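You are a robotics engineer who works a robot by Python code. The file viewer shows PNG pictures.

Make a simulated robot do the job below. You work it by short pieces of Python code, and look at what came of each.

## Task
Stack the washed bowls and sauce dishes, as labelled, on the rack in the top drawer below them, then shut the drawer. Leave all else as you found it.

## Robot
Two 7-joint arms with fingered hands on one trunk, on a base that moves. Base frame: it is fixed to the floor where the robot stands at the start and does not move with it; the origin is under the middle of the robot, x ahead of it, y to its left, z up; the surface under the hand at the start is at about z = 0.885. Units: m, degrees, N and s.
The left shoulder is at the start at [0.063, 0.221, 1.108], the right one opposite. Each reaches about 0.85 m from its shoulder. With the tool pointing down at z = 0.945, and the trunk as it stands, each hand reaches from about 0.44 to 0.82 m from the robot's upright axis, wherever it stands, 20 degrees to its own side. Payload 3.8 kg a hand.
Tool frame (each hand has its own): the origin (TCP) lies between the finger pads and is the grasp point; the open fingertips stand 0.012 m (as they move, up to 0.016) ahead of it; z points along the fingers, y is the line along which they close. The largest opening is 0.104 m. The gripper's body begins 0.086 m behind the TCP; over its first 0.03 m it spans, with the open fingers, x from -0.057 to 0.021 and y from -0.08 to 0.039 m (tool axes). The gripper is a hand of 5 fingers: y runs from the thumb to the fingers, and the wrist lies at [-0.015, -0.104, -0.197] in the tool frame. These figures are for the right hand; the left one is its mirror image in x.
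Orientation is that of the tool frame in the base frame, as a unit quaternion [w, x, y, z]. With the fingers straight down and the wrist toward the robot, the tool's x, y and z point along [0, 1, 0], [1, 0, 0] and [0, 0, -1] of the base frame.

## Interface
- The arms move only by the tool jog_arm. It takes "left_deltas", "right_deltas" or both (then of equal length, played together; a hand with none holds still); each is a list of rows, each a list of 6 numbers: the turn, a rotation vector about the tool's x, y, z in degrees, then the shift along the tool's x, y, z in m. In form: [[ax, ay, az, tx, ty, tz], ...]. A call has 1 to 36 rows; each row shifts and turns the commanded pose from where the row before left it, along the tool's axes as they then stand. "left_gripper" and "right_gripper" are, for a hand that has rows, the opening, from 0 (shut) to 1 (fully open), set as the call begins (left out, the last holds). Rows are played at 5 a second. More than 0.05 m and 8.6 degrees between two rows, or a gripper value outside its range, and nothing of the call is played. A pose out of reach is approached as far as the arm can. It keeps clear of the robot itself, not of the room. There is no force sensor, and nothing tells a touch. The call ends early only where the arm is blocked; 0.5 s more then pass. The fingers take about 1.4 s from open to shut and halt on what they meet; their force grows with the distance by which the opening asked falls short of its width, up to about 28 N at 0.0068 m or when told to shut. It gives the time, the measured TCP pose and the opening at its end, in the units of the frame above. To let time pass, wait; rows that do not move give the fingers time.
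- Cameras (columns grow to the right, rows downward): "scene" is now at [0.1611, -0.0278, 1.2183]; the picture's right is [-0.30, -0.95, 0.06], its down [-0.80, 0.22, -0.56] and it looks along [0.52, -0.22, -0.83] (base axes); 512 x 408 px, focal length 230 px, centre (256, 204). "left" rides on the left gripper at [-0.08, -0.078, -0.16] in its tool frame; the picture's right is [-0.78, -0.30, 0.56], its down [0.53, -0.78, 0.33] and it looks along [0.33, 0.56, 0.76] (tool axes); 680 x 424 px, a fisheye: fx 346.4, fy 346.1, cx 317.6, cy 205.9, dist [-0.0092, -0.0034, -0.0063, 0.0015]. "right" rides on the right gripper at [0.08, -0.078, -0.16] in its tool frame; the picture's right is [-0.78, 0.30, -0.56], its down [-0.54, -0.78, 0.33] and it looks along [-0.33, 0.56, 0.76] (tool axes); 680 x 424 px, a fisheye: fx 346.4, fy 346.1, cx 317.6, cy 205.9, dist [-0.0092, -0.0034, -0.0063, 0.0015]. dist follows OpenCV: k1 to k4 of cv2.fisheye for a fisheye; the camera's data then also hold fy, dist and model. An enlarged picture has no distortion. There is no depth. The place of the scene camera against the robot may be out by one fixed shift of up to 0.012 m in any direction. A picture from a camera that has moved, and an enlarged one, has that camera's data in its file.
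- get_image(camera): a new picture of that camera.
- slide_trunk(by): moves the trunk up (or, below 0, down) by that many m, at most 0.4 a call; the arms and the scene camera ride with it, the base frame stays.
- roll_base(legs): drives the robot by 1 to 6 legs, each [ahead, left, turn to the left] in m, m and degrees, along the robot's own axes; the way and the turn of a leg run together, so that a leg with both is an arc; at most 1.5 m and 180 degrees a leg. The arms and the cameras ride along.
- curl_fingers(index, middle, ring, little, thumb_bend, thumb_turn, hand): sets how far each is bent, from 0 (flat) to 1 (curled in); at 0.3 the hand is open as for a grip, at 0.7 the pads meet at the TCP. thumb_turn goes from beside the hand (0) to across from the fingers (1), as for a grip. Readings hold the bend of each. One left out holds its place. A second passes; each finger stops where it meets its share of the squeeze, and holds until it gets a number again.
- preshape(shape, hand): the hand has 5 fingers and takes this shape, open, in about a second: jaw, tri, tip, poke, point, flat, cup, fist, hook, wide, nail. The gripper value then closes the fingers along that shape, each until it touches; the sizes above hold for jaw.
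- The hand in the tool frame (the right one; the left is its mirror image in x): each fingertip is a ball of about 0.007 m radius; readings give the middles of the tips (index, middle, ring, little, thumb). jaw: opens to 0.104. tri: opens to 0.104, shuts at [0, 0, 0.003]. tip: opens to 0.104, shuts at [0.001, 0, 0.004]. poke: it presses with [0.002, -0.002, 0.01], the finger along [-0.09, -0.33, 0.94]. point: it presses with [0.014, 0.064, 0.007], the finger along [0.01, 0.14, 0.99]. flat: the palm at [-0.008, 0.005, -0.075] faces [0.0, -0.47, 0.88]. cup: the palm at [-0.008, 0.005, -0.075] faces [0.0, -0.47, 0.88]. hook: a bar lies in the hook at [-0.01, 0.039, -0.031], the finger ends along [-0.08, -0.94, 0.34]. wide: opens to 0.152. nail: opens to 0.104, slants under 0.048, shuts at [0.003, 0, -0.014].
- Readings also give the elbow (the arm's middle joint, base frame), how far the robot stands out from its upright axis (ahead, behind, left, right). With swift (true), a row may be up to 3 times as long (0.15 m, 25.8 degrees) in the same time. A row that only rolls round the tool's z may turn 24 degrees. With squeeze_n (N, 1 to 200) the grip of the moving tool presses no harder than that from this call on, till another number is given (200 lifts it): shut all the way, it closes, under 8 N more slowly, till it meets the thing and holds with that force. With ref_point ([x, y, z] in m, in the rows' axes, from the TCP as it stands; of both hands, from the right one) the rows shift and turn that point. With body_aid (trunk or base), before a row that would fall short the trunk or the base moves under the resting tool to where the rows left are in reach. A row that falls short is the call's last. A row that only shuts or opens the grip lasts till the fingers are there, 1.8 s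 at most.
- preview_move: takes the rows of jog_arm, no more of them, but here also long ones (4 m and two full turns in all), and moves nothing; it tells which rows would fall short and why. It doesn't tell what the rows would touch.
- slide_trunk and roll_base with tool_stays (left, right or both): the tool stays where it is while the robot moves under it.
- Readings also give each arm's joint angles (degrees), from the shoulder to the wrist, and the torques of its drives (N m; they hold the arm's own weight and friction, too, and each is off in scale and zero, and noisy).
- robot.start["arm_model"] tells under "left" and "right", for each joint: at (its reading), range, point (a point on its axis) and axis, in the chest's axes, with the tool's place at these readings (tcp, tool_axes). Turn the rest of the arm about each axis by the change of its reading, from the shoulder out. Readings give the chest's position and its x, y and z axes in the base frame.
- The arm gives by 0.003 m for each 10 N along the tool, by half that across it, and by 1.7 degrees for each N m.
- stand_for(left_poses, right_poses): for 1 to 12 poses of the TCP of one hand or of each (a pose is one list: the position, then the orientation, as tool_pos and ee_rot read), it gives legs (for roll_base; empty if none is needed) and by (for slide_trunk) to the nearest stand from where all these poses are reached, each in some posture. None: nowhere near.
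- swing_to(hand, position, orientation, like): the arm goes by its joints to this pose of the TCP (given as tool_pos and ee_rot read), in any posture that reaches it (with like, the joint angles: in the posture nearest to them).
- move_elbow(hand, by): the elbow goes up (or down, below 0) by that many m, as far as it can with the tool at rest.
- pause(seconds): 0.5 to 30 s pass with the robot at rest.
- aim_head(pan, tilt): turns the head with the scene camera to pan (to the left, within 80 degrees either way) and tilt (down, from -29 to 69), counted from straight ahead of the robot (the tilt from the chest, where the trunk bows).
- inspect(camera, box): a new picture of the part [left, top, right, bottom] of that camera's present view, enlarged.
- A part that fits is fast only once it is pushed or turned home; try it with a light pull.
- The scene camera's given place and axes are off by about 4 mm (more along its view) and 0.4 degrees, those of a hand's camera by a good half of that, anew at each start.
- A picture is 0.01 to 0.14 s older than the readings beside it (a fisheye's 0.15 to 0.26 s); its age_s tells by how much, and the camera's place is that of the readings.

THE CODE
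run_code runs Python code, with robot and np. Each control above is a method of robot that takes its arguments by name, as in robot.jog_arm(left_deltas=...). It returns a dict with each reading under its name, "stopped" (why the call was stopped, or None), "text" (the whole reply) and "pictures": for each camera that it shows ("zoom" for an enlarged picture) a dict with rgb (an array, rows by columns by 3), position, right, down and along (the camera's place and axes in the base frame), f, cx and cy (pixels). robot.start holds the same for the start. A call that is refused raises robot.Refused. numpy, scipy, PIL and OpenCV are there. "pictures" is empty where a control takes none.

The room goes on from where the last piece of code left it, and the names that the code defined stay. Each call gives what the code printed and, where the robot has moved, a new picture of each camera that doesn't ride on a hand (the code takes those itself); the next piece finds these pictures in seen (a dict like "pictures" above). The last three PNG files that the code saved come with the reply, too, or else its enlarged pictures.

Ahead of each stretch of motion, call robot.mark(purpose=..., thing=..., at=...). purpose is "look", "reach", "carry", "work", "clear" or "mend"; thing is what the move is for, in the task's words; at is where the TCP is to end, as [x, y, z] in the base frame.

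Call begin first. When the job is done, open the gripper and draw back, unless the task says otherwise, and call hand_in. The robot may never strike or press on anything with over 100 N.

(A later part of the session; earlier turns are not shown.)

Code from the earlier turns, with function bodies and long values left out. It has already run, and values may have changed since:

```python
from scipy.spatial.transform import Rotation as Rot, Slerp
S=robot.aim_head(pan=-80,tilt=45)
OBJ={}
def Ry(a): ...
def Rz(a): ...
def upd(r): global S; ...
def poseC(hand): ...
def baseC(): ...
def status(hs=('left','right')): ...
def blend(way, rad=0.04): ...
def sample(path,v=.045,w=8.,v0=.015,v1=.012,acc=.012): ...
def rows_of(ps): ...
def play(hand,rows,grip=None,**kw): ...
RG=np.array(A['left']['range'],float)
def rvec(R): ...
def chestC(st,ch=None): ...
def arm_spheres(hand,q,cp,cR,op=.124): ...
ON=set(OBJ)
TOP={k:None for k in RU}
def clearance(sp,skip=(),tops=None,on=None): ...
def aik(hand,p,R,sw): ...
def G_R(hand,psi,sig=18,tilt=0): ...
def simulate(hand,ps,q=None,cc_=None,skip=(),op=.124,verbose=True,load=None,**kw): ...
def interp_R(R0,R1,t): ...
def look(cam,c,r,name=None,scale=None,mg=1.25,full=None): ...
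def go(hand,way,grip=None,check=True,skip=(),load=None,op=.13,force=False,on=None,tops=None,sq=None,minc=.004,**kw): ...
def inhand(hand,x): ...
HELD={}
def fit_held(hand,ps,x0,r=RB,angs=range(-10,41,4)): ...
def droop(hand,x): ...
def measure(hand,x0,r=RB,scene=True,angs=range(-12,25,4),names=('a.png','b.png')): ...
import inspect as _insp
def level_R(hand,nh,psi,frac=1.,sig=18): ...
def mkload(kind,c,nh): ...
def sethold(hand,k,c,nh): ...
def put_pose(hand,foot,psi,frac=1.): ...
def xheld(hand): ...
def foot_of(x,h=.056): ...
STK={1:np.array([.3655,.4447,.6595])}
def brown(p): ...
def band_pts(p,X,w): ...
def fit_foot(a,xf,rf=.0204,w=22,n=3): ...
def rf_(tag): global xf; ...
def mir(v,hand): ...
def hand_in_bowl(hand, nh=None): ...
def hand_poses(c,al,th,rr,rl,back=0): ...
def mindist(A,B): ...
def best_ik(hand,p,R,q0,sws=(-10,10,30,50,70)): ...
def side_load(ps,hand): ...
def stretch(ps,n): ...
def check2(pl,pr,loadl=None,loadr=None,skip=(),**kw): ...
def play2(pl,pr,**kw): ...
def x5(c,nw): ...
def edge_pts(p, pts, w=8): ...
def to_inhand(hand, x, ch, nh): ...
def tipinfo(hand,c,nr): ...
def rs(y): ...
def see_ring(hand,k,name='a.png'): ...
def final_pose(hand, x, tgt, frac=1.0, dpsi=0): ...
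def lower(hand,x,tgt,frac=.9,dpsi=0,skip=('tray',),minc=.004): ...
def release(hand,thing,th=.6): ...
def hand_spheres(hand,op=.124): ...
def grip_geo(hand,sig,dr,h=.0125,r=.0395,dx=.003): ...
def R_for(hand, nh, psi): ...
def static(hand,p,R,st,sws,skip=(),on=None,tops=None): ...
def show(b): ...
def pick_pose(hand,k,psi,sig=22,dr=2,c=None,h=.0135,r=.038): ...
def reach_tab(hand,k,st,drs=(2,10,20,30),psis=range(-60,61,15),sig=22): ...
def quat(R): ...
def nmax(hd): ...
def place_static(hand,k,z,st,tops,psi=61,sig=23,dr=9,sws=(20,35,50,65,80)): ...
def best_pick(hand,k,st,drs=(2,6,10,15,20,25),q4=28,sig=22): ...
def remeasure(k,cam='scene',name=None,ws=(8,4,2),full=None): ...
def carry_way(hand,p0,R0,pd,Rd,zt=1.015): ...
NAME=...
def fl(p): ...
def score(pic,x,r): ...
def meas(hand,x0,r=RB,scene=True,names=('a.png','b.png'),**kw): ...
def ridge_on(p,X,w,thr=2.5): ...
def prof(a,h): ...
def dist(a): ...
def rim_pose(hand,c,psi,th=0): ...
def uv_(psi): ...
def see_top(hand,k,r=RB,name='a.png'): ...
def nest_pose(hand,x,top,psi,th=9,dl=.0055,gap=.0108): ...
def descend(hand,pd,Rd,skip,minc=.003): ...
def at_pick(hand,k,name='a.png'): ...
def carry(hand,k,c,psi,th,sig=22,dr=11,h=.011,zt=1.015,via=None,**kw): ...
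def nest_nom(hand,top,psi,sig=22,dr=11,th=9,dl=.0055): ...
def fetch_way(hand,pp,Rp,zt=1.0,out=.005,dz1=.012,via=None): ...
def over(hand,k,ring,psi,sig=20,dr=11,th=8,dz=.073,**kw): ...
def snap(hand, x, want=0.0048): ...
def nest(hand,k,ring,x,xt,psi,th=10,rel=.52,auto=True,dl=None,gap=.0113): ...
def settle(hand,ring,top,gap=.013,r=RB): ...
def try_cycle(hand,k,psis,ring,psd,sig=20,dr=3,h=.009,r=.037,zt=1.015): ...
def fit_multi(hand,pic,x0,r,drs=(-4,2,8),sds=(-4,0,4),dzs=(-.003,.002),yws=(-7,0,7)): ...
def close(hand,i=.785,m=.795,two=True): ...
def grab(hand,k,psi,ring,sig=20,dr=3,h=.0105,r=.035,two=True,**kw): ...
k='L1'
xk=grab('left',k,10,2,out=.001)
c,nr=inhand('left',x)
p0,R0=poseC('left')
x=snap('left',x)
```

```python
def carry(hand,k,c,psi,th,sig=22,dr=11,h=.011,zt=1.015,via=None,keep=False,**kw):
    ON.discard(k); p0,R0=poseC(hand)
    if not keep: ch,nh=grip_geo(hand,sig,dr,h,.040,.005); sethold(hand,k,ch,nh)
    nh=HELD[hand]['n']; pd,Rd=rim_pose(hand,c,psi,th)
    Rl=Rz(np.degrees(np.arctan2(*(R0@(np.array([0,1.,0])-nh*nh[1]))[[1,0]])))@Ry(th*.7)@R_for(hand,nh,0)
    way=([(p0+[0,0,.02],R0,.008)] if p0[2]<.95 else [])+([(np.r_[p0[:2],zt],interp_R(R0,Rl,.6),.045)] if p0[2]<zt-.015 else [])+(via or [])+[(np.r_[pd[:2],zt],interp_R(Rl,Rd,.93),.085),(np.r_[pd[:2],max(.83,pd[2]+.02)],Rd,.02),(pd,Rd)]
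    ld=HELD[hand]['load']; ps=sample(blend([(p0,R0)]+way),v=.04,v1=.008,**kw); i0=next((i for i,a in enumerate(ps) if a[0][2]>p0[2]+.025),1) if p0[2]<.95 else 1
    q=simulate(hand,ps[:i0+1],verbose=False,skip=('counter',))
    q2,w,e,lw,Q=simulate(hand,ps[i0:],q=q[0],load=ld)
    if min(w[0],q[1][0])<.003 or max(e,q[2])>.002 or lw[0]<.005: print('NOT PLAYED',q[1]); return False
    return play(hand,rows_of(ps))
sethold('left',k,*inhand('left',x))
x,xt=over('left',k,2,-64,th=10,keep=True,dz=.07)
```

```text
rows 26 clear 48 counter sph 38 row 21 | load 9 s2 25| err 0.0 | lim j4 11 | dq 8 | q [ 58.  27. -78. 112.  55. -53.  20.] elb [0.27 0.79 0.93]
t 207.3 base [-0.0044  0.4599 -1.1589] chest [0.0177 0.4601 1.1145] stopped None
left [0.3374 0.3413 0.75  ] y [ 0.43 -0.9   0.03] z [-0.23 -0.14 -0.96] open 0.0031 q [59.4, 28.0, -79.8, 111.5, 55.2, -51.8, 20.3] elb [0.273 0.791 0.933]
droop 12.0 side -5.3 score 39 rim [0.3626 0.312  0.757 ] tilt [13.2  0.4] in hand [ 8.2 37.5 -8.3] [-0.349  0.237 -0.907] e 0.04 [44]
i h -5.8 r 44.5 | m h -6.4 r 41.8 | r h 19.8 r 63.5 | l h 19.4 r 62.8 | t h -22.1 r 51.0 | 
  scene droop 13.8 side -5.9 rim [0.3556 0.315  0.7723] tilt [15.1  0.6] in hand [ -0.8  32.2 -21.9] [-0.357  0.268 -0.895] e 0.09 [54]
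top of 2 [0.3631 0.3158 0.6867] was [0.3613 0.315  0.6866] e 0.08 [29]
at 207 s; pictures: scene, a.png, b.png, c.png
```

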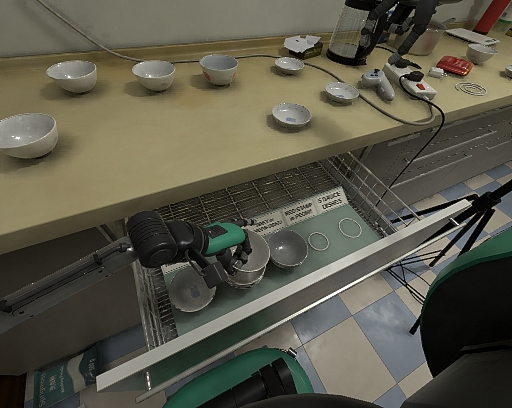

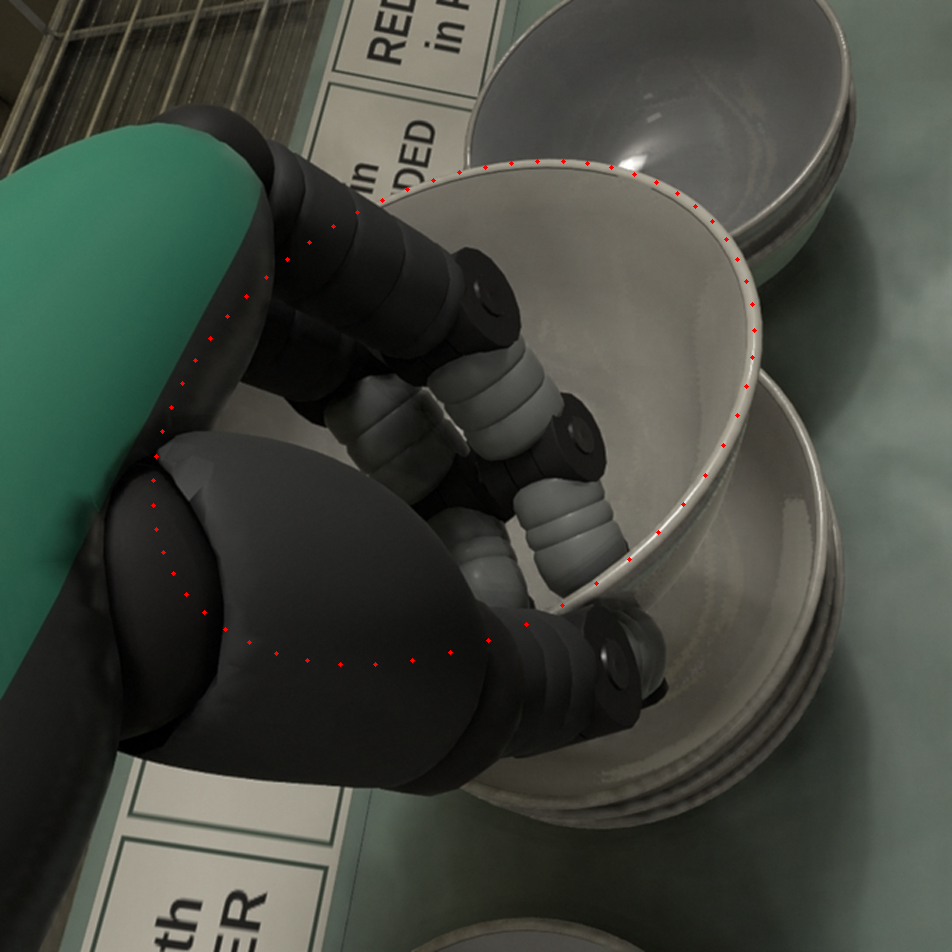

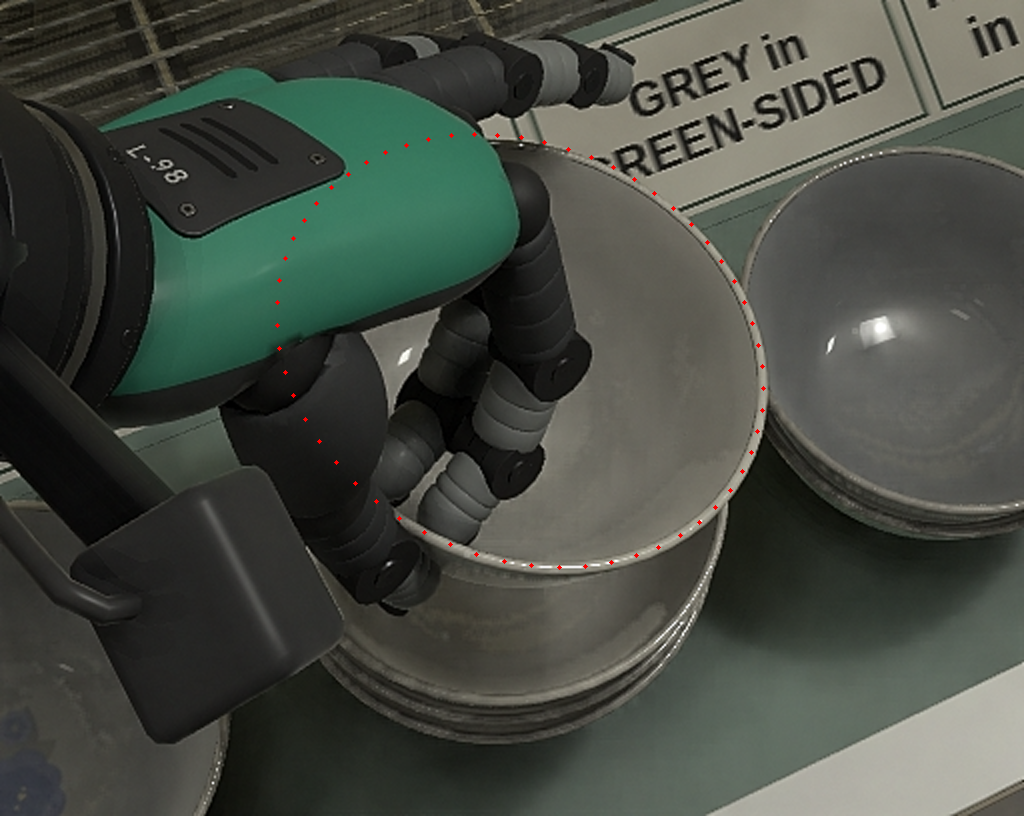

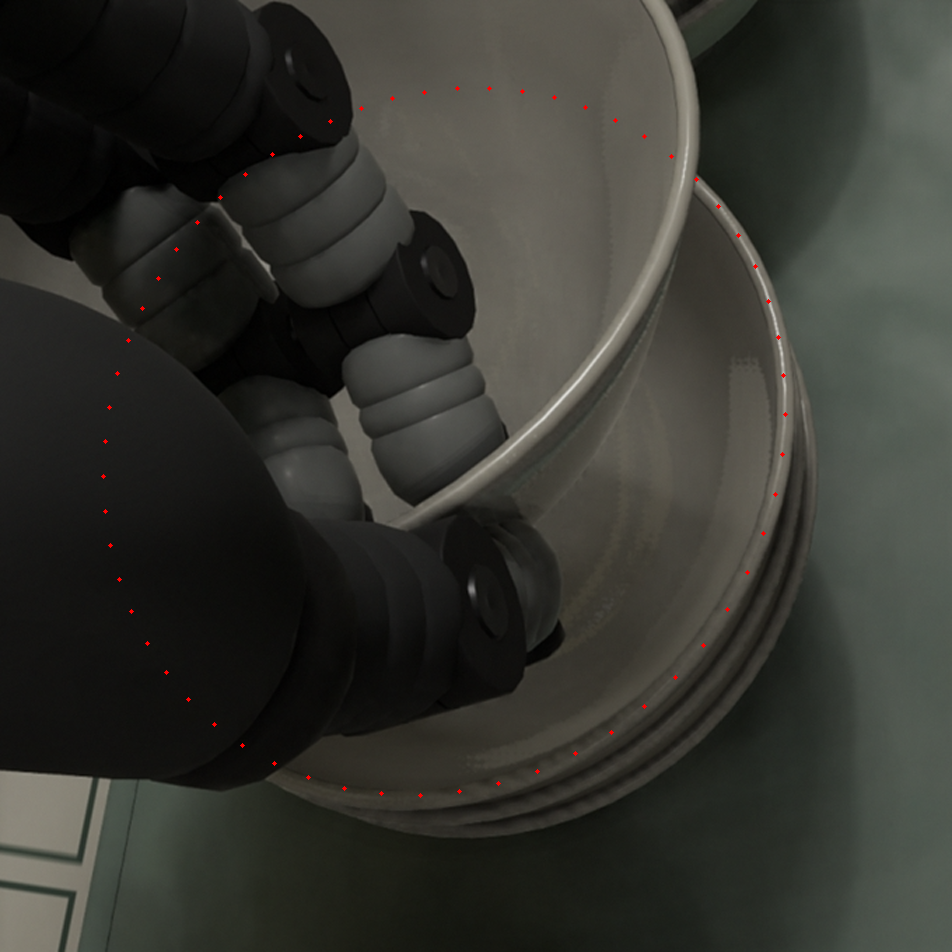

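```python
x=nest('left',k,2,x,xt,-64,10,rel=.5)
```

```text
snap 2.0 i h -4.4 r 46.0 | m h -5.0 r 43.3 | r h 21.2 r 62.0 | l h 20.8 r 61.8 | t h -20.7 r 52.5 | 
rim will be 22.8 above
far shift 3.2
  rows 4 clear 38 s1 sph 28 row 3 | load 9000 None None| err 0.1 | lim j4 32 | dq 4 | q [ 55.  29. -81. 104.  62. -42.  11.] elb [0.26 0.79 0.92]
asked [0.3372 0.3423 0.7037] is [0.3358 0.3406 0.704 ] [8.47, -2.45, 6.27, 3.19, 0.05, 1.17, -0.06] [0.77, 0.78, 0.0, 0.01, 0.7, 1.0]
209.8 [0.73, 0.74, 0.0, 0.01, 0.48, 1.0] [[-6.0, 0.0, -1.0], [11.0, 0.0, -4.0], [-0.0, -36.0, 3.0]] [0.3357 0.3408 0.704 ]
droop 2.0 side 1.9 score 43 rim [0.363  0.3167 0.702 ] tilt [1.  2.6] in hand [14.4 33.4 -1.1] [-0.326  0.099 -0.94 ] e 0.06 [47]
i h 2.9 r 38.6 | m h 0.3 r 33.7 | r h 22.0 r 66.7 | l h 25.3 r 62.9 | t h -5.8 r 70.6 | 
  scene droop 2.2 side 1.3 rim [0.3603 0.3157 0.7036] tilt [1.4 2.2] in hand [11.1 33.2 -1.6] [-0.336  0.101 -0.936] e 0.10 [55]
at 210 s; pictures: scene, a.png, b.png
```

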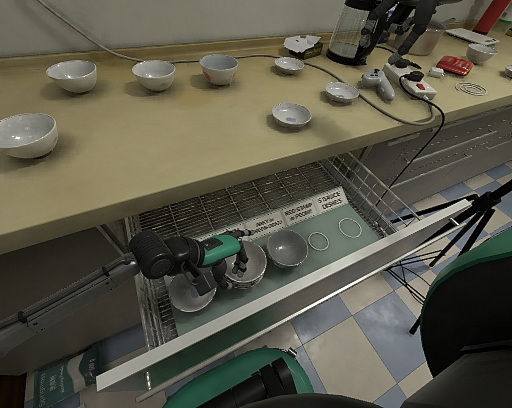

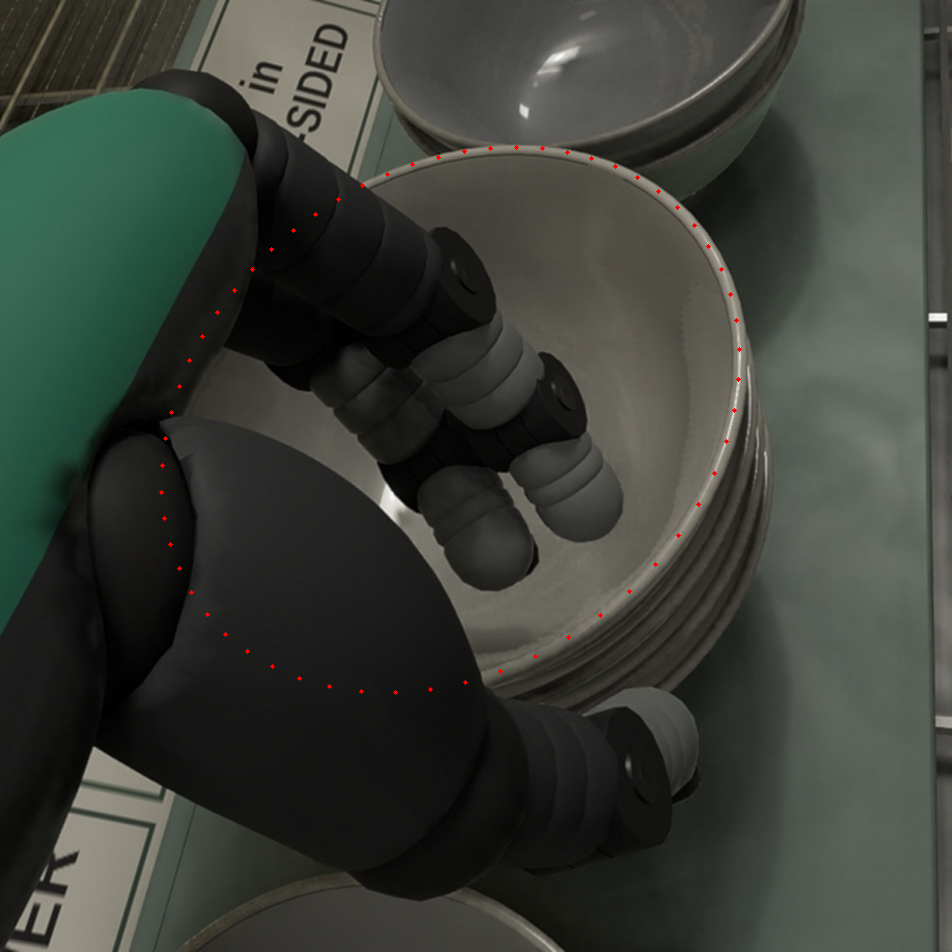

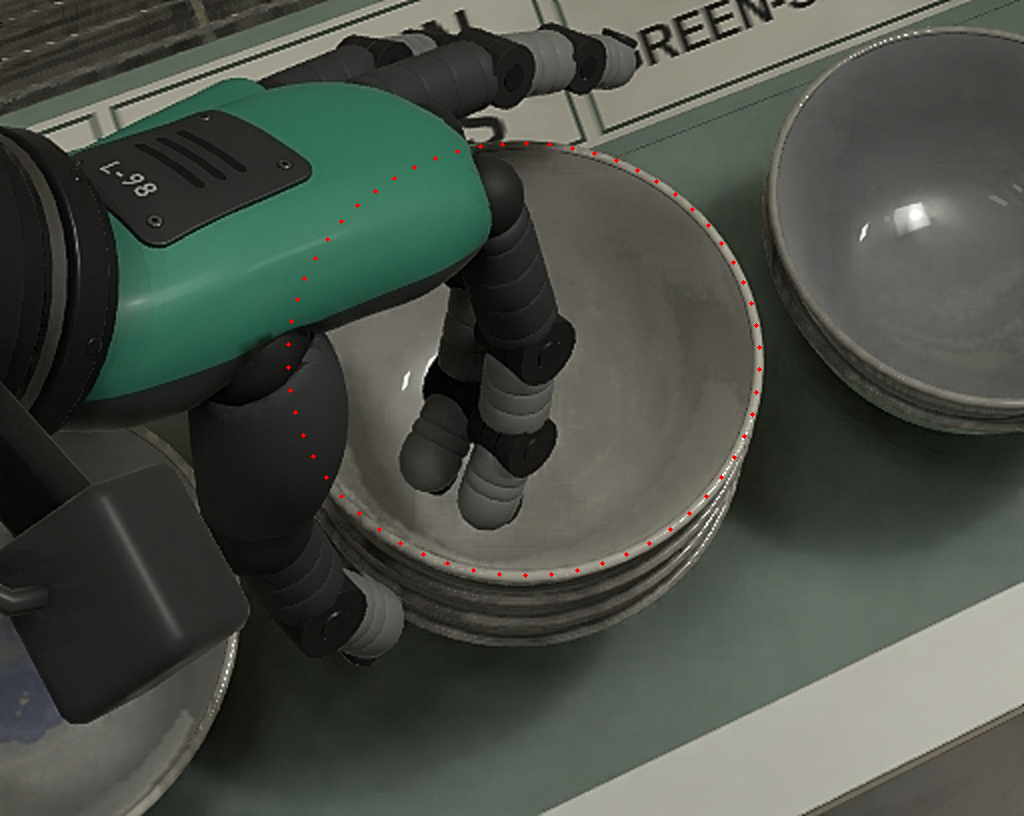

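```python
STK[2]=np.array([.362,.316,.701]); TOP[2]=.702
k='Bf'; xs=remeasure(k,name='b.png')
try_cycle('left',k,(-20,),1,-63,sig=18)
xk=grab('left',k,-20,2,sig=18,h=.011,out=.001,two=False)
```

```text
Bf scene [0.6725 0.6418] was [0.6737 0.6435] d [-1.2 -1.7] e 0.66 [46]
Bf -20 fetch  rows 19 clear 45 s2 sph 28 row 0 | load 9000 None None| err 0.2 | lim j4 23 | dq 7 | q [ 74.  48. -51.  83.  81. -63.  11.] elb [0.26 0.88 1.03]
       carry  rows 19 clear 14 sideL sph 19 row 18 | load 9000 None None| err 0.1 | lim j4 11 | dq 7 | q [ 44.  48. -71. 111.  70. -42.  -7.] elb [0.19 0.88 0.93]
  rows 21 clear 25 counter sph 28 row 20 | load 9000 None None| err 0.1 | lim j4 23 | dq 7 | q [ 74.  48. -51.  82.  80. -63.  11.] elb [0.26 0.88 1.03]
t 214.5 base [-0.0044  0.4599 -1.1589] chest [0.0184 0.4628 1.1153] stopped None
left [0.6413 0.6525 0.9215] y [ 0.94 -0.34  0.05] z [-0.06 -0.31 -0.95] open 0.02 q [73.5, 48.4, -51.3, 82.6, 80.7, -62.5, 11.1] elb [0.263 0.882 1.028]
Bf seen [0.6755 0.6429 0.9405] d [ 1.8 -0.6 -0.5] e 0.04 [59] in hand [ -2.8  36.4 -17.2]
i h -16.0 r 36.3 | m h -19.3 r 37.3 | r h -2.5 r 70.8 | l h 2.5 r 71.2 | t h -21.9 r 69.6 | 
off [-3.4  4.9  0.9] tilt [ 0.  -0.9]
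NOT CLOSED
at 214 s; pictures: scene, b.png, a.png
```

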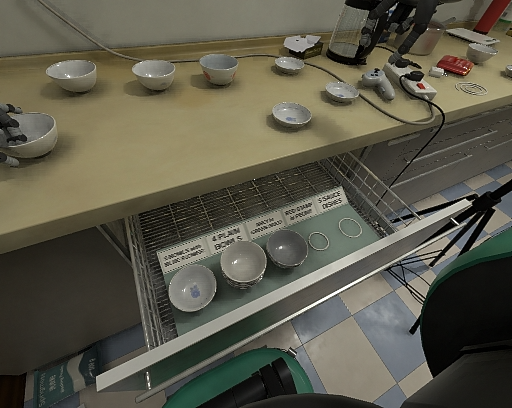

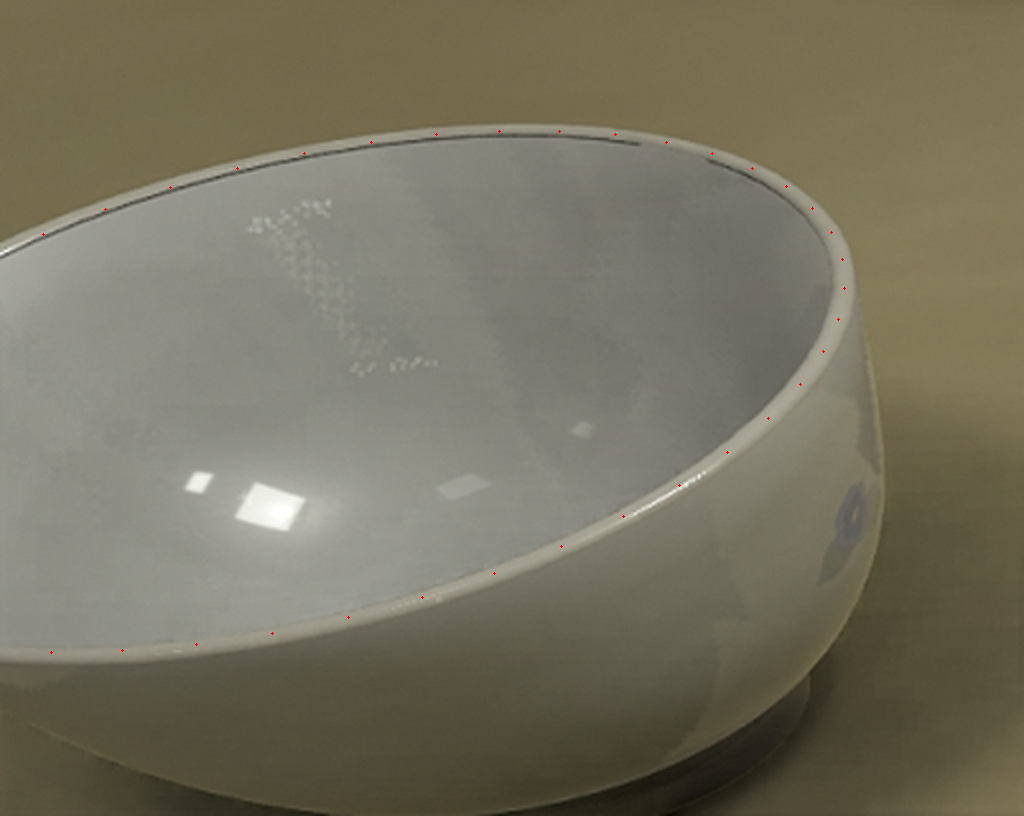

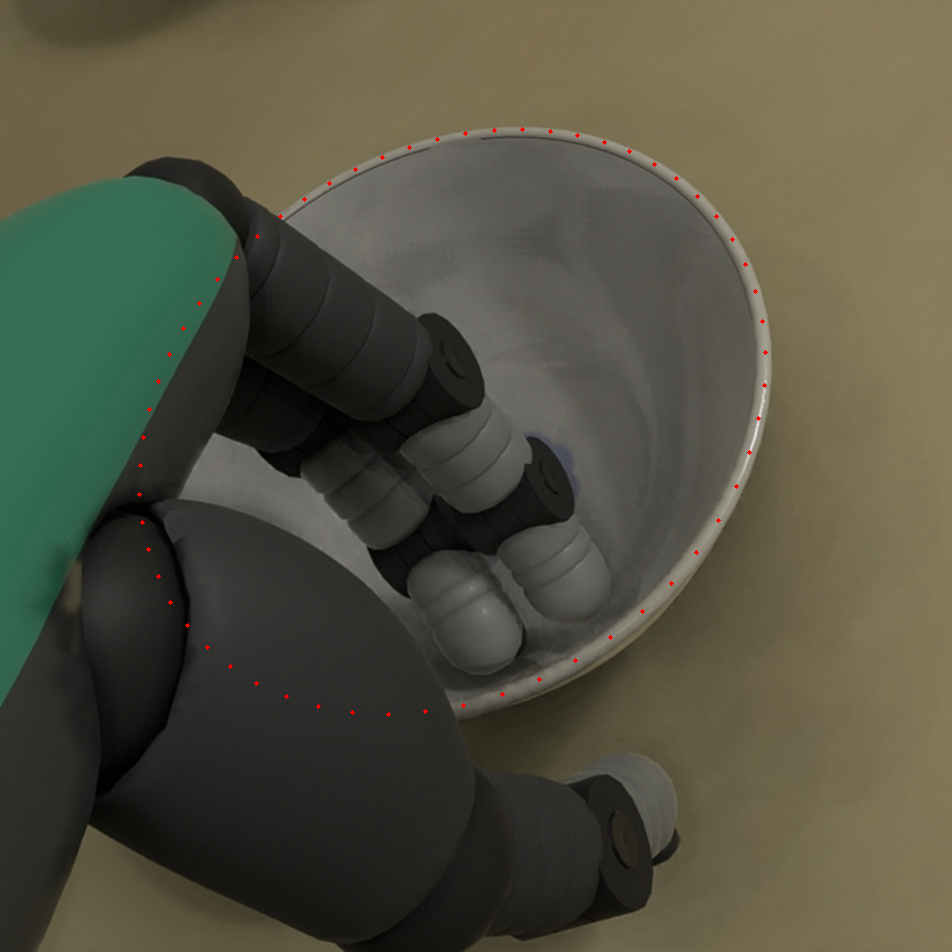

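```python
CMD={}
def _bT():
    b=baseC(); return np.r_[b[:2],0],Rz(b[2])
def cmdC(hand):
    if hand not in CMD: return poseC(hand)
    t,Rb_=_bT(); p,R=CMD[hand]; return t+Rb_@p,Rb_@R
def _track(hand,start,rows,ok,al=.3):
    p,R=start
    for r in rows: p=p+R@np.array(r[3:]); R=R@Rot.from_rotvec(np.radians(r[:3])).as_matrix()
    pm,Rm=poseC(hand); e=pm-p; er=np.degrees(rvec(Rm@R.T))
    if len(rows)>6: print('   track',hand,(e*1000).round(1),er.round(2))
    if not ok or np.linalg.norm(e)>.008: al=1
    p=p+al*e; R=Rot.from_rotvec(np.radians(er)*al).as_matrix()@R; t,Rb_=_bT(); CMD[hand]=(Rb_.T@(p-t),Rb_.T@R)
def play(hand,rows,grip=None,**kw):
    k=int(np.ceil(len(rows)/36)); m=int(np.ceil(len(rows)/k)); st=cmdC(hand); ok=True
    for i in range(0,len(rows),m):
        a={hand+'_deltas':rows[i:i+m]}
        if grip is not None and i==0: a[hand+'_gripper']=float(grip)
        if upd(robot.jog_arm(**a,**kw))['stopped']: ok=False; break
    _track(hand,st,rows,ok); return ok
def play2(pl,pr,**kw):
    rl,rr=rows_of(pl),rows_of(pr); k=int(np.ceil(len(rl)/36)); m=int(np.ceil(len(rl)/k)); sl,sr=cmdC('left'),cmdC('right'); ok=True
    for i in range(0,len(rl),m):
        if upd(robot.jog_arm(left_deltas=rl[i:i+m],right_deltas=rr[i:i+m],**(kw if i==0 else {})))['stopped']: ok=False; break
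    _track('left',sl,rl,ok); _track('right',sr,rr,ok); return ok
def go(hand,way,grip=None,check=True,skip=(),load=None,force=False,minc=.004,rel=False,**kw):
    st=poseC(hand) if rel else cmdC(hand); ps=sample(blend([st]+list(way)),**kw); rows=rows_of(ps)
    if check:
        q,w,e,lw,Q=simulate(hand,ps,skip=skip,load=load)
        if not force and (w[0]<minc or e>.002 or lw[0]<.006): print('NOT PLAYED'); return False
    return play(hand,rows,grip)
def descend(hand,pd,Rd,skip,minc=.003):
    p0,R0=poseC(hand); h=p0[2]-pd[2]
    ok=go(hand,[(pd+[0,0,min(.02,h*.5)],Rd,.012),(pd,Rd)],skip=skip,v=.018,v1=.005,v0=.012,minc=minc,rel=True)
    print('asked',pd,'is',poseC(hand)[0],S[hand+'_joint torques'],S[hand+'_bend']); return ok
def lower(hand,x,tgt,frac=.9,dpsi=0,skip=('tray',),minc=.004): return descend(hand,*final_pose(hand,x,tgt,frac,dpsi),skip,minc)
src=_insp.getsource(carry).replace('ON.discard(k); p0,R0=poseC(hand)','ON.discard(k); p0,R0=cmdC(hand)'); exec(src)
play('left',[[0,0,0,-.003,.0047,.0005]]); close('left',two=False)
STK[1]=np.array([.3645,.4447,.661])
if S['left_bend'][1]>=.75 and S['left_bend'][4]<.73: x,xt=over('left',k,1,-64,sig=18,dr=13,th=10,h=.009)
```

```text
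216.1 [0.75, 0.77, 0.0, 0.01, 0.68, 1.0] [[-4.2, -2.2, -5.0], [10.0, -3.9, -12.0], [0.0, -15.1, 3.7]]
  rows 19 clear 25 sideL sph 27 row 18 | load 14 s1 18| err 0.0 | lim j4 12 | dq 7 | q [ 47.  50. -69. 118.  71. -47.  -3.] elb [0.2  0.89 0.95]
   track left [ 4.  -1.8  1.7] [0.18 0.07 0.11]
t 220.7 base [-0.0045  0.4598 -1.1589] chest [0.019  0.4619 1.1161] stopped None
left [0.345  0.4678 0.7262] y [ 0.44 -0.9   0.04] z [-0.27 -0.17 -0.95] open 0.0011 q [47.2, 49.7, -68.5, 117.5, 71.6, -47.0, -2.7] elb [0.198 0.886 0.946]
droop 10.6 side 1.0 score 38 rim [0.371  0.4428 0.7421] tilt [9.  5.5] in hand [  7.2  34.5 -17.8] [-0.292  0.22  -0.931] e 0.04 [44]
i h -16.7 r 36.9 | m h -13.3 r 37.4 | r h 12.2 r 66.9 | l h 13.6 r 63.4 | t h -30.4 r 46.3 | 
  scene droop 9.8 side 0.1 rim [0.3688 0.4386 0.7428] tilt [8.8 4.5] in hand [  3.3  37.3 -17.2] [-0.307  0.208 -0.929] e 0.12 [63]
top of 1 [0.3652 0.4475 0.6609] was [0.3645 0.4447 0.661 ] e 0.08 [40]
at 221 s; pictures: scene, a.png, b.png, c.png
```

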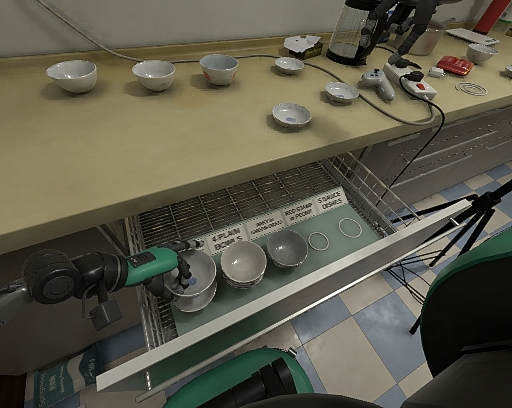

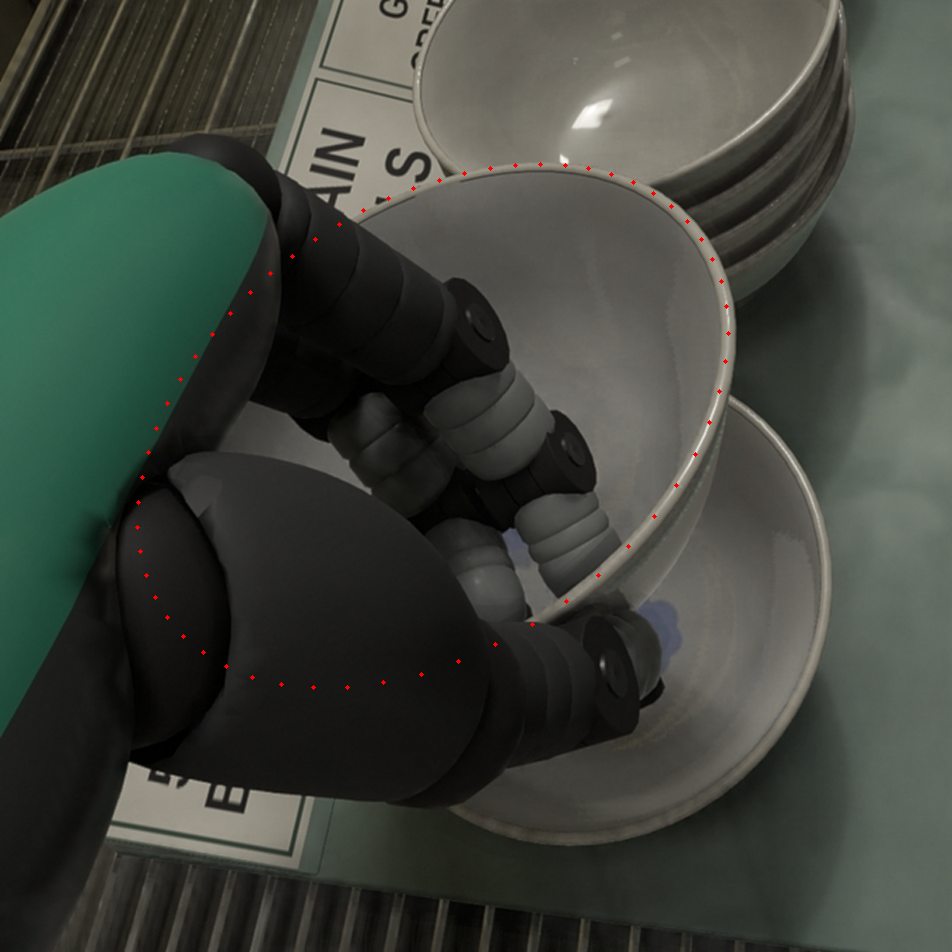

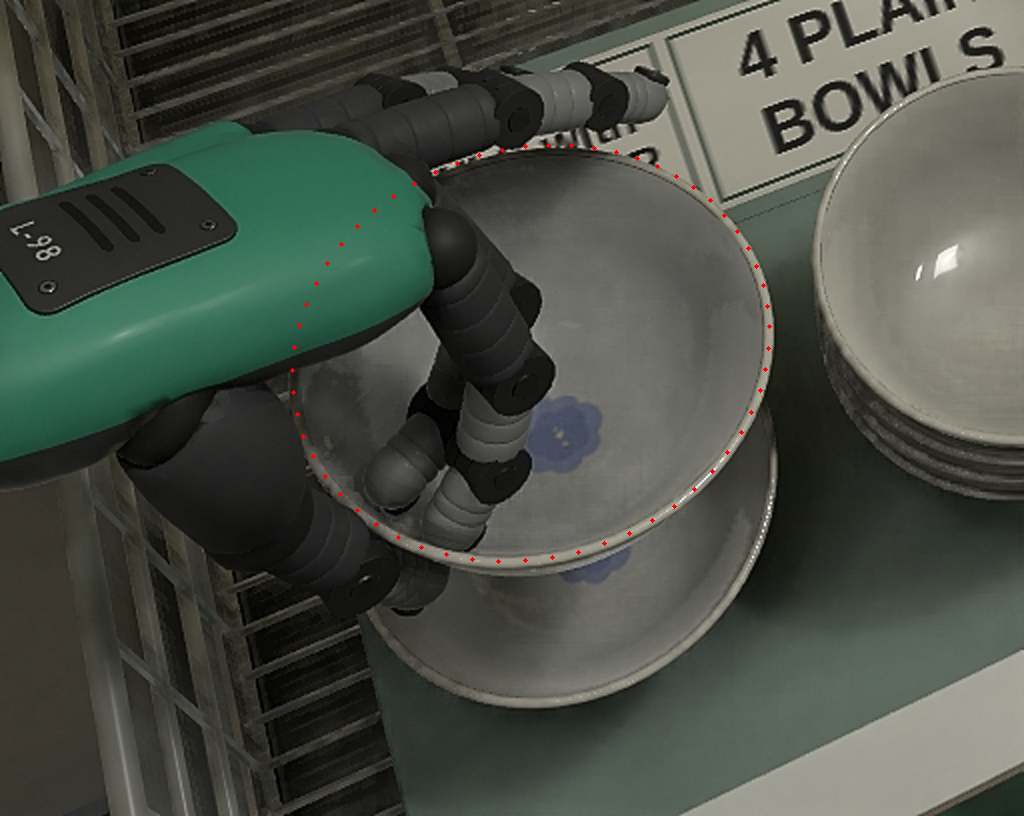

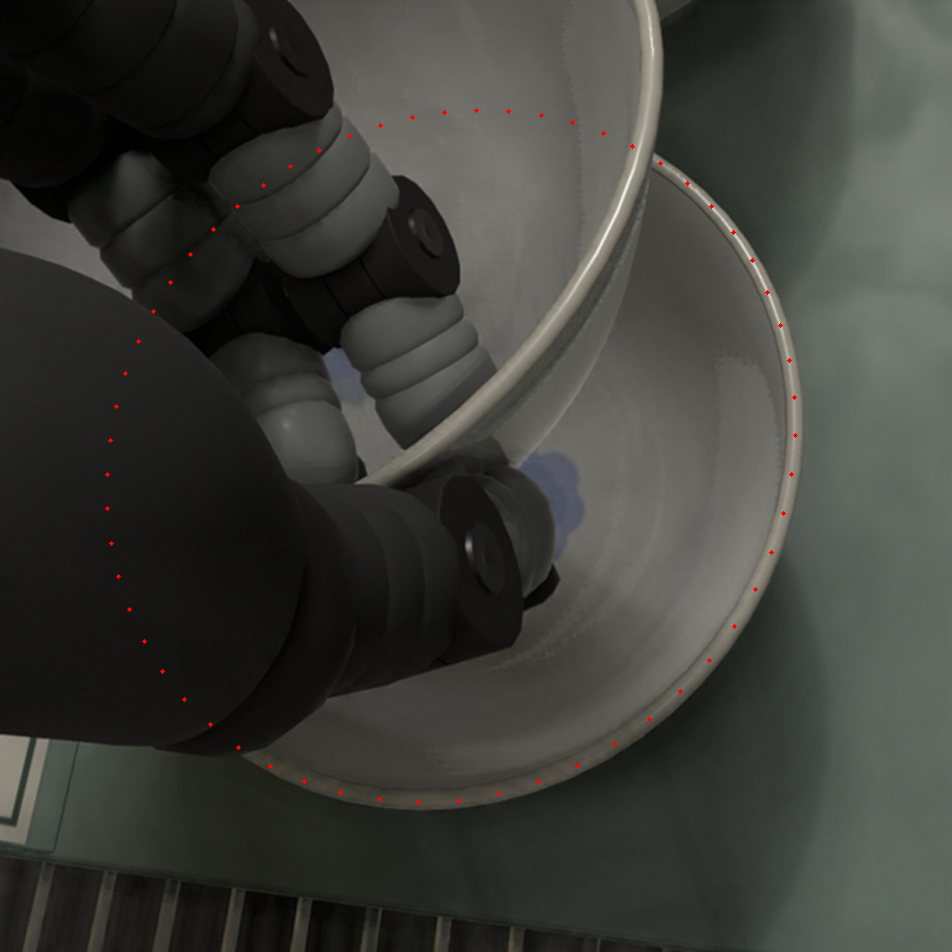

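```python
x=nest('left',k,1,x,xt,-64,11,rel=.5)
```

```text
snap 3.5 i h -14.3 r 39.5 | m h -10.9 r 40.0 | r h 14.6 r 64.3 | l h 15.9 r 61.3 | t h -28.0 r 48.9 | 
rim will be 29.9 above
far shift 7.9
  rows 4 clear 20 sideL sph 19 row 3 | load 9000 None None| err 0.1 | lim j4 26 | dq 2 | q [ 44.  47. -71. 112.  68. -43.  -6.] elb [0.2  0.87 0.93]
asked [0.341  0.4661 0.6778] is [0.3388 0.4656 0.6772] [7.95, 1.12, 6.11, 3.45, 0.28, 1.18, -0.03] [0.75, 0.78, 0.0, 0.01, 0.69, 1.0]
223.2 [0.73, 0.74, 0.0, 0.01, 0.49, 0.99] [[-5.0, 1.0, -0.0], [11.0, -1.0, -3.0], [-1.0, -35.0, 4.0]] [0.339  0.4652 0.6777]
droop 0.5 side 2.0 score 41 rim [0.3661 0.4432 0.6712] tilt [-0.4  2. ] in hand [16.2 31.5  2.7] [-0.268  0.04  -0.962] e 0.07 [46]
i h 7.3 r 36.7 | m h 6.0 r 33.2 | r h 24.1 r 68.7 | l h 30.0 r 63.4 | t h 1.0 r 68.3 | 
  scene droop -0.7 side 2.4 rim [0.3642 0.444  0.6719] tilt [-1.7  1.9] in hand [14.7 29.9  2.4] [-0.261  0.019 -0.965] e 0.10 [59]
at 223 s; pictures: scene, a.png, b.png
```

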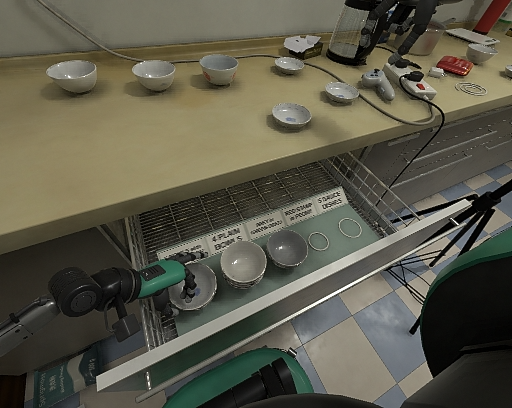

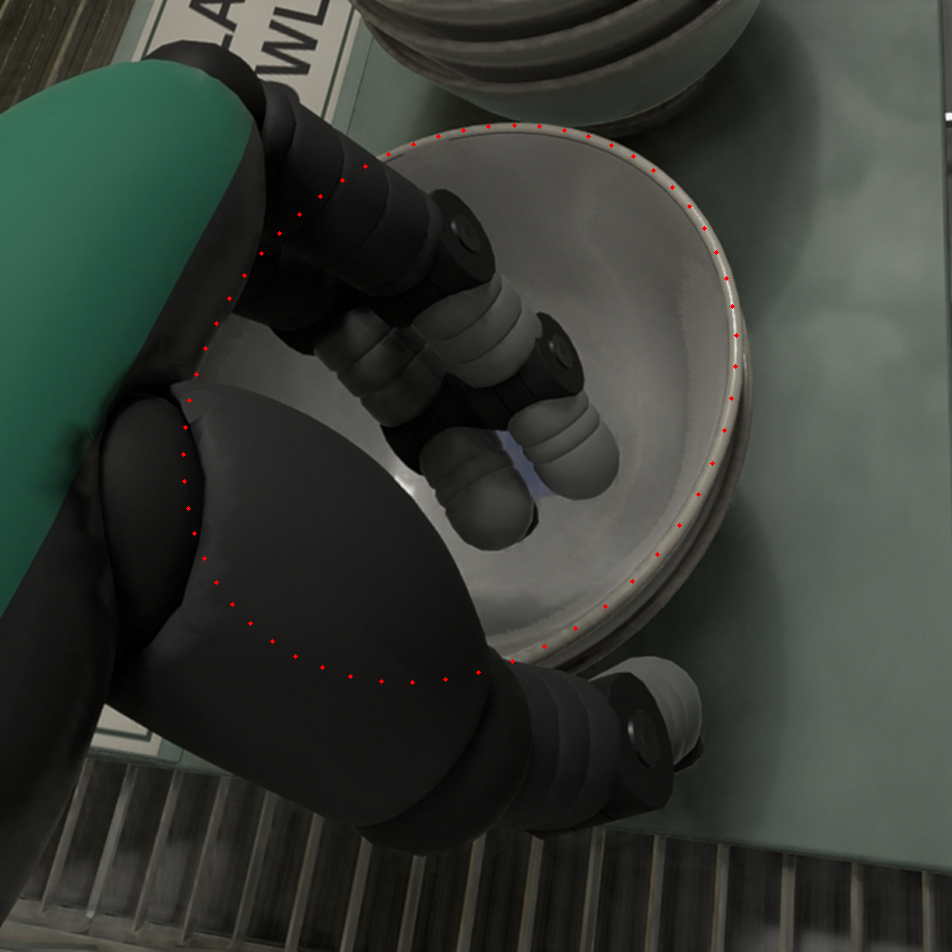

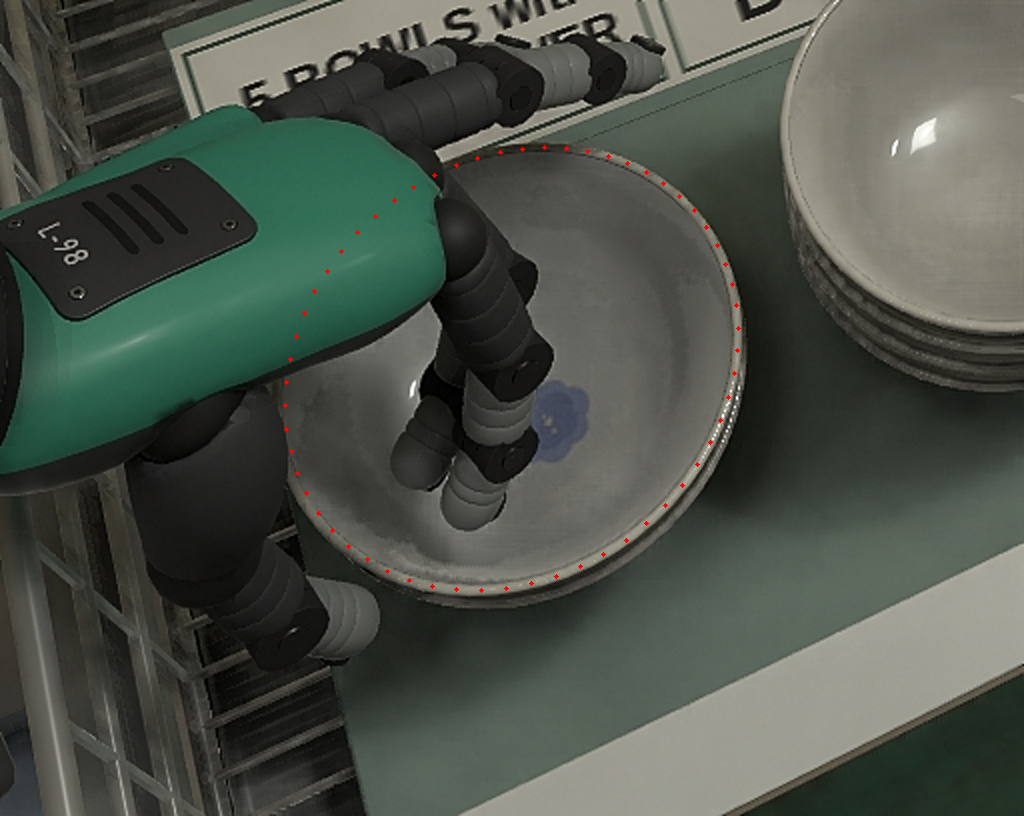

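```python
STK[1]=np.array([.365,.444,.672]); TOP[1]=.672
cp,cR=chestC(np.array([0.,0.,0.]))
for P in ((.26,-.42,1.03),(.30,-.40,1.0),(.22,-.44,.98)):
    for psi in (-40,-20,0):
        R=G_R('right',psi,10,10)
        for sw in (10,30,50):
            for q in aik('right',cR.T@(np.array(P)-cp),cR.T@R,sw):
                if q[5]<0:
                    sp=arm_spheres('right',q,cp,cR); print(P,psi,sw,q.round(),'rad %.2f umin %.2f zmin %.2f'%((np.hypot(sp[:,0],sp[:,1])+sp[:,3]).max(),(sp[:,1]-sp[:,3]).min(),(sp[:,2]-sp[:,3]).min()),'elb',sp[3,:3].round(2))
def dish_pick(hand,c,psi,sig=18,dr=0,hz=.0135,cy=.028):
    R=G_R(hand,psi,sig,dr); return np.array(c[:3])-uv_(psi)*cy-[0,0,hz],R
def sol(hand,p,R,st,skip,sws=(20,35,50,65),tops=None,on=None):
    cp,cR=chestC(np.array(st,float)); out=[]
    for sw in sws:
        for q in aik(hand,cR.T@(p-cp),cR.T@R,sw):
            mg=np.minimum(q-RG[:,0],RG[:,1]-q).min(); c=clearance(arm_spheres(hand,q,cp,cR),skip=skip,on=on,tops=tops)
            if q[5]<0 and mg>3: out.append('%d(%.0f %s,q1 %.0f,q4 %.0f)'%(sw,c[0]*1000,c[1],q[0],q[3]))
    return ' '.join(out)
for u0,hd in ((.13,0),(.15,-10),(.18,-20),(.2,-30),(.2,-40),(.24,-50)):
    st=(nmax(hd),u0,hd); print(st,'ring5',sol('left',*dish_pick('left',[.361,-.067,.633],-75),st,('tray',)))
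    for kk in ('dC','dB'):
        r=[(q4,psi,dr) for dr in (0,10) for psi in range(-75,30,10) for b in [static('left',*dish_pick('left',OBJ[kk],psi,18,dr),st,(20,45),skip=(kk,'counter'))] if b for q4 in [round(b[4][3])]]
        print('     ',kk,max([t for t in r if t[2]==0],default=None),max(r,default=None))
```

```text
(0.26, -0.42, 1.03) 0 30 [ -16.   37.   87.  140.   94. -105.    6.] rad 0.59 umin -0.51 zmin 0.85 elb [-0.01 -0.42  0.9 ]
(0.26, -0.42, 1.03) 0 30 [ 164.  143.  -93.  140.   94. -105.    6.] rad 0.59 umin -0.51 zmin 0.85 elb [-0.01 -0.42  0.9 ]
(0.26, -0.42, 1.03) 0 50 [-40.  36.  97. 140. 103. -87.   3.] rad 0.59 umin -0.51 zmin 0.91 elb [-0.1  -0.42  0.96]
(0.26, -0.42, 1.03) 0 50 [140. 144. -83. 140. 103. -87.   3.] rad 0.59 umin -0.51 zmin 0.91 elb [-0.1  -0.42  0.96]
(0.3, -0.4, 1.0) 0 30 [ -10.   34.   73.  143.   83. -102.    7.] rad 0.60 umin -0.49 zmin 0.83 elb [ 0.01 -0.4   0.88]
(0.3, -0.4, 1.0) 0 50 [-34.  38.  84. 143.  92. -84.   8.] rad 0.60 umin -0.49 zmin 0.89 elb [-0.07 -0.42  0.94]
(0.3, -0.4, 1.0) 0 50 [146. 142. -96. 143.  92. -84.   8.] rad 0.60 umin -0.49 zmin 0.89 elb [-0.07 -0.42  0.94]
(0.22, -0.44, 0.98) 0 30 [ -19.   23.   91.  140.   94. -105.   -9.] rad 0.59 umin -0.53 zmin 0.82 elb [-0.05 -0.36  0.87]
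(0.22, -0.44, 0.98) 0 50 [-40.  22.  95. 140. 103. -87. -11.] rad 0.58 umin -0.53 zmin 0.88 elb [-0.13 -0.36  0.93]
(-0.005, 0.13, 0) ring5 20(-33 panel,q1 32,q4 74) 35(-25 panel,q1 40,q4 74) 50(-7 panel,q1 49,q4 74) 65(23 panel,q1 58,q4 74)
      dC None (47, -15, 10)
      dB None None
(-0.023, 0.15, -10) ring5 20(-43 panel,q1 30,q4 77) 35(-28 panel,q1 38,q4 77) 50(-9 panel,q1 47,q4 77) 65(29 panel,q1 57,q4 77)
      dC (37, -5, 0) (53, -15, 10)
      dB None None
(-0.033, 0.18, -20) ring5 20(-36 panel,q1 28,q4 80) 35(-34 panel,q1 35,q4 80) 50(-3 panel,q1 44,q4 80) 65(33 sideR,q1 54,q4 80)
      dC (46, -15, 0) (59, -15, 10)
      dB None None
(-0.0374, 0.2, -30) ring5 20(-42 panel,q1 22,q4 86) 35(-37 panel,q1 29,q4 86) 50(9 panel,q1 38,q4 86) 65(33 sideR,q1 49,q4 86)
      dC (58, -5, 0) (69, -15, 10)
      dB None None
(-0.0418, 0.2, -40) ring5 20(-47 panel,q1 13,q4 94) 35(-38 panel,q1 17,q4 94) 50(14 panel,q1 25,q4 94) 65(33 sideR,q1 37,q4 94)
      dC (73, -15, 0) (81, -15, 10)
      dB None None
(-0.03933333333333333, 0.24, -50) ring5 20(-50 panel,q1 8,q4 96) 35(-21 panel,q1 12,q4 96) 50(32 panel,q1 18,q4 96) 65(33 sideR,q1 29,q4 96)
      dC (77, -5, 0) (85, -15, 10)
      dB None None
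at 223 s; pictures: none, as the robot has not moved
```

```python
for hd in (-30,-40,-50,-60):
  for u0 in (.0,.06,.12,.18,.24):
    st=(nmax(hd),u0,hd)
    r=[(round(b[4][3]),psi,dr) for dr in (0,8) for psi in range(-35,20,10) for b in [static('left',*dish_pick('left',OBJ['dB'],psi,18,dr),st,(20,45),skip=('dB','counter'))] if b]
    if r: print(st,max([t for t in r if t[2]==0],default=None),max(r),'| ring5 top',sol('left',*dish_pick('left',[.361,-.067,.672],-72),st,('tray',),sws=(35,50,65,80)),'| pole %.2f'%np.hypot(.23-st[0],.54+u0))
```

```text
(-0.0374, 0.0, -30) None (35, 5, 8) | ring5 top 35(-27 panel,q1 -8,q4 115) 50(-7 panel,q1 -6,q4 115) 65(31 panel,q1 -0,q4 115) 80(36 sideR,q1 13,q4 115) | pole 0.60
(-0.0418, 0.0, -40) (41, 15, 0) (53, 15, 8) | ring5 top 35(-23 panel,q1 -20,q4 120) 50(-2 panel,q1 -22,q4 120) 65(33 panel,q1 -24,q4 120) 80(36 sideR,q1 -23,q4 120) | pole 0.60
(-0.0418, 0.06, -40) (22, 5, 0) (43, 5, 8) | ring5 top 35(-31 panel,q1 -11,q4 117) 50(-2 panel,q1 -10,q4 117) 65(35 panel,q1 -6,q4 117) 80(36 sideR,q1 5,q4 117) | pole 0.66
(-0.0418, 0.12, -40) None (16, -5, 8) | ring5 top 35(-30 panel,q1 0,q4 112) 50(-5 panel,q1 5,q4 112) 65(36 sideR,q1 15,q4 112) 80(36 sideR,q1 33,q4 112) | pole 0.71
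(-0.03933333333333333, 0.0, -50) (58, 15, 0) (66, 15, 8) | ring5 top 35(-16 panel,q1 -27,q4 124) 50(3 panel,q1 -33,q4 124) 65(33 panel,q1 -39,q4 124) 80(36 sideR,q1 -44,q4 124) | pole 0.60
(-0.03933333333333333, 0.06, -50) (50, 15, 0) (60, 5, 8) | ring5 top 35(-20 panel,q1 -23,q4 122) 50(0 panel,q1 -26,q4 122) 65(36 sideR,q1 -29,q4 122) 80(36 sideR,q1 -30,q4 122) | pole 0.66
(-0.03933333333333333, 0.12, -50) (36, 5, 0) (49, 5, 8) | ring5 top 35(-28 panel,q1 -14,q4 118) 50(-2 panel,q1 -14,q4 118) 65(36 sideR,q1 -12,q4 118) 80(36 sideR,q1 -4,q4 118) | pole 0.71
(-0.03933333333333333, 0.18, -50) None (32, -5, 8) | ring5 top 35(-36 panel,q1 -2,q4 112) 50(16 panel,q1 2,q4 112) 65(36 sideR,q1 10,q4 112) 80(36 sideR,q1 26,q4 112) | pole 0.77
(-0.03, 0.0, -60) (70, 15, 0) (77, 15, 8) | ring5 top 35(-11 panel,q1 -30,q4 126) 50(5 panel,q1 -39,q4 126) 65(31 panel,q1 -47,q4 126) 80(36 sideR,q1 -54,q4 126) | pole 0.60
(-0.03, 0.06, -60) (65, 15, 0) (73, 5, 8) | ring5 top 35(-13 panel,q1 -31,q4 126) 50(8 panel,q1 -37,q4 126) 65(36 sideR,q1 -43,q4 126) 80(36 sideR,q1 -48,q4 126) | pole 0.65
(-0.03, 0.12, -60) (57, 15, 0) (66, 5, 8) | ring5 top 35(-23 panel,q1 -26,q4 124) 50(8 panel,q1 -30,q4 124) 65(36 sideR,q1 -33,q4 124) 80(36 sideR,q1 -35,q4 124) | pole 0.71
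(-0.03, 0.18, -60) (45, 5, 0) (55, 5, 8) | ring5 top 35(-28 panel,q1 -16,q4 119) 50(16 panel,q1 -17,q4 119) 65(36 sideR,q1 -16,q4 119) 80(36 sideR,q1 -11,q4 119) | pole 0.77
(-0.03, 0.24, -60) None (40, -5, 8) | ring5 top 35(-16 panel,q1 -4,q4 112) 50(36 sideR,q1 -2,q4 112) 65(36 sideR,q1 5,q4 112) 80(21 counter,q1 19,q4 112) | pole 0.82
at 223 s; pictures: none, as the robot has not moved
```

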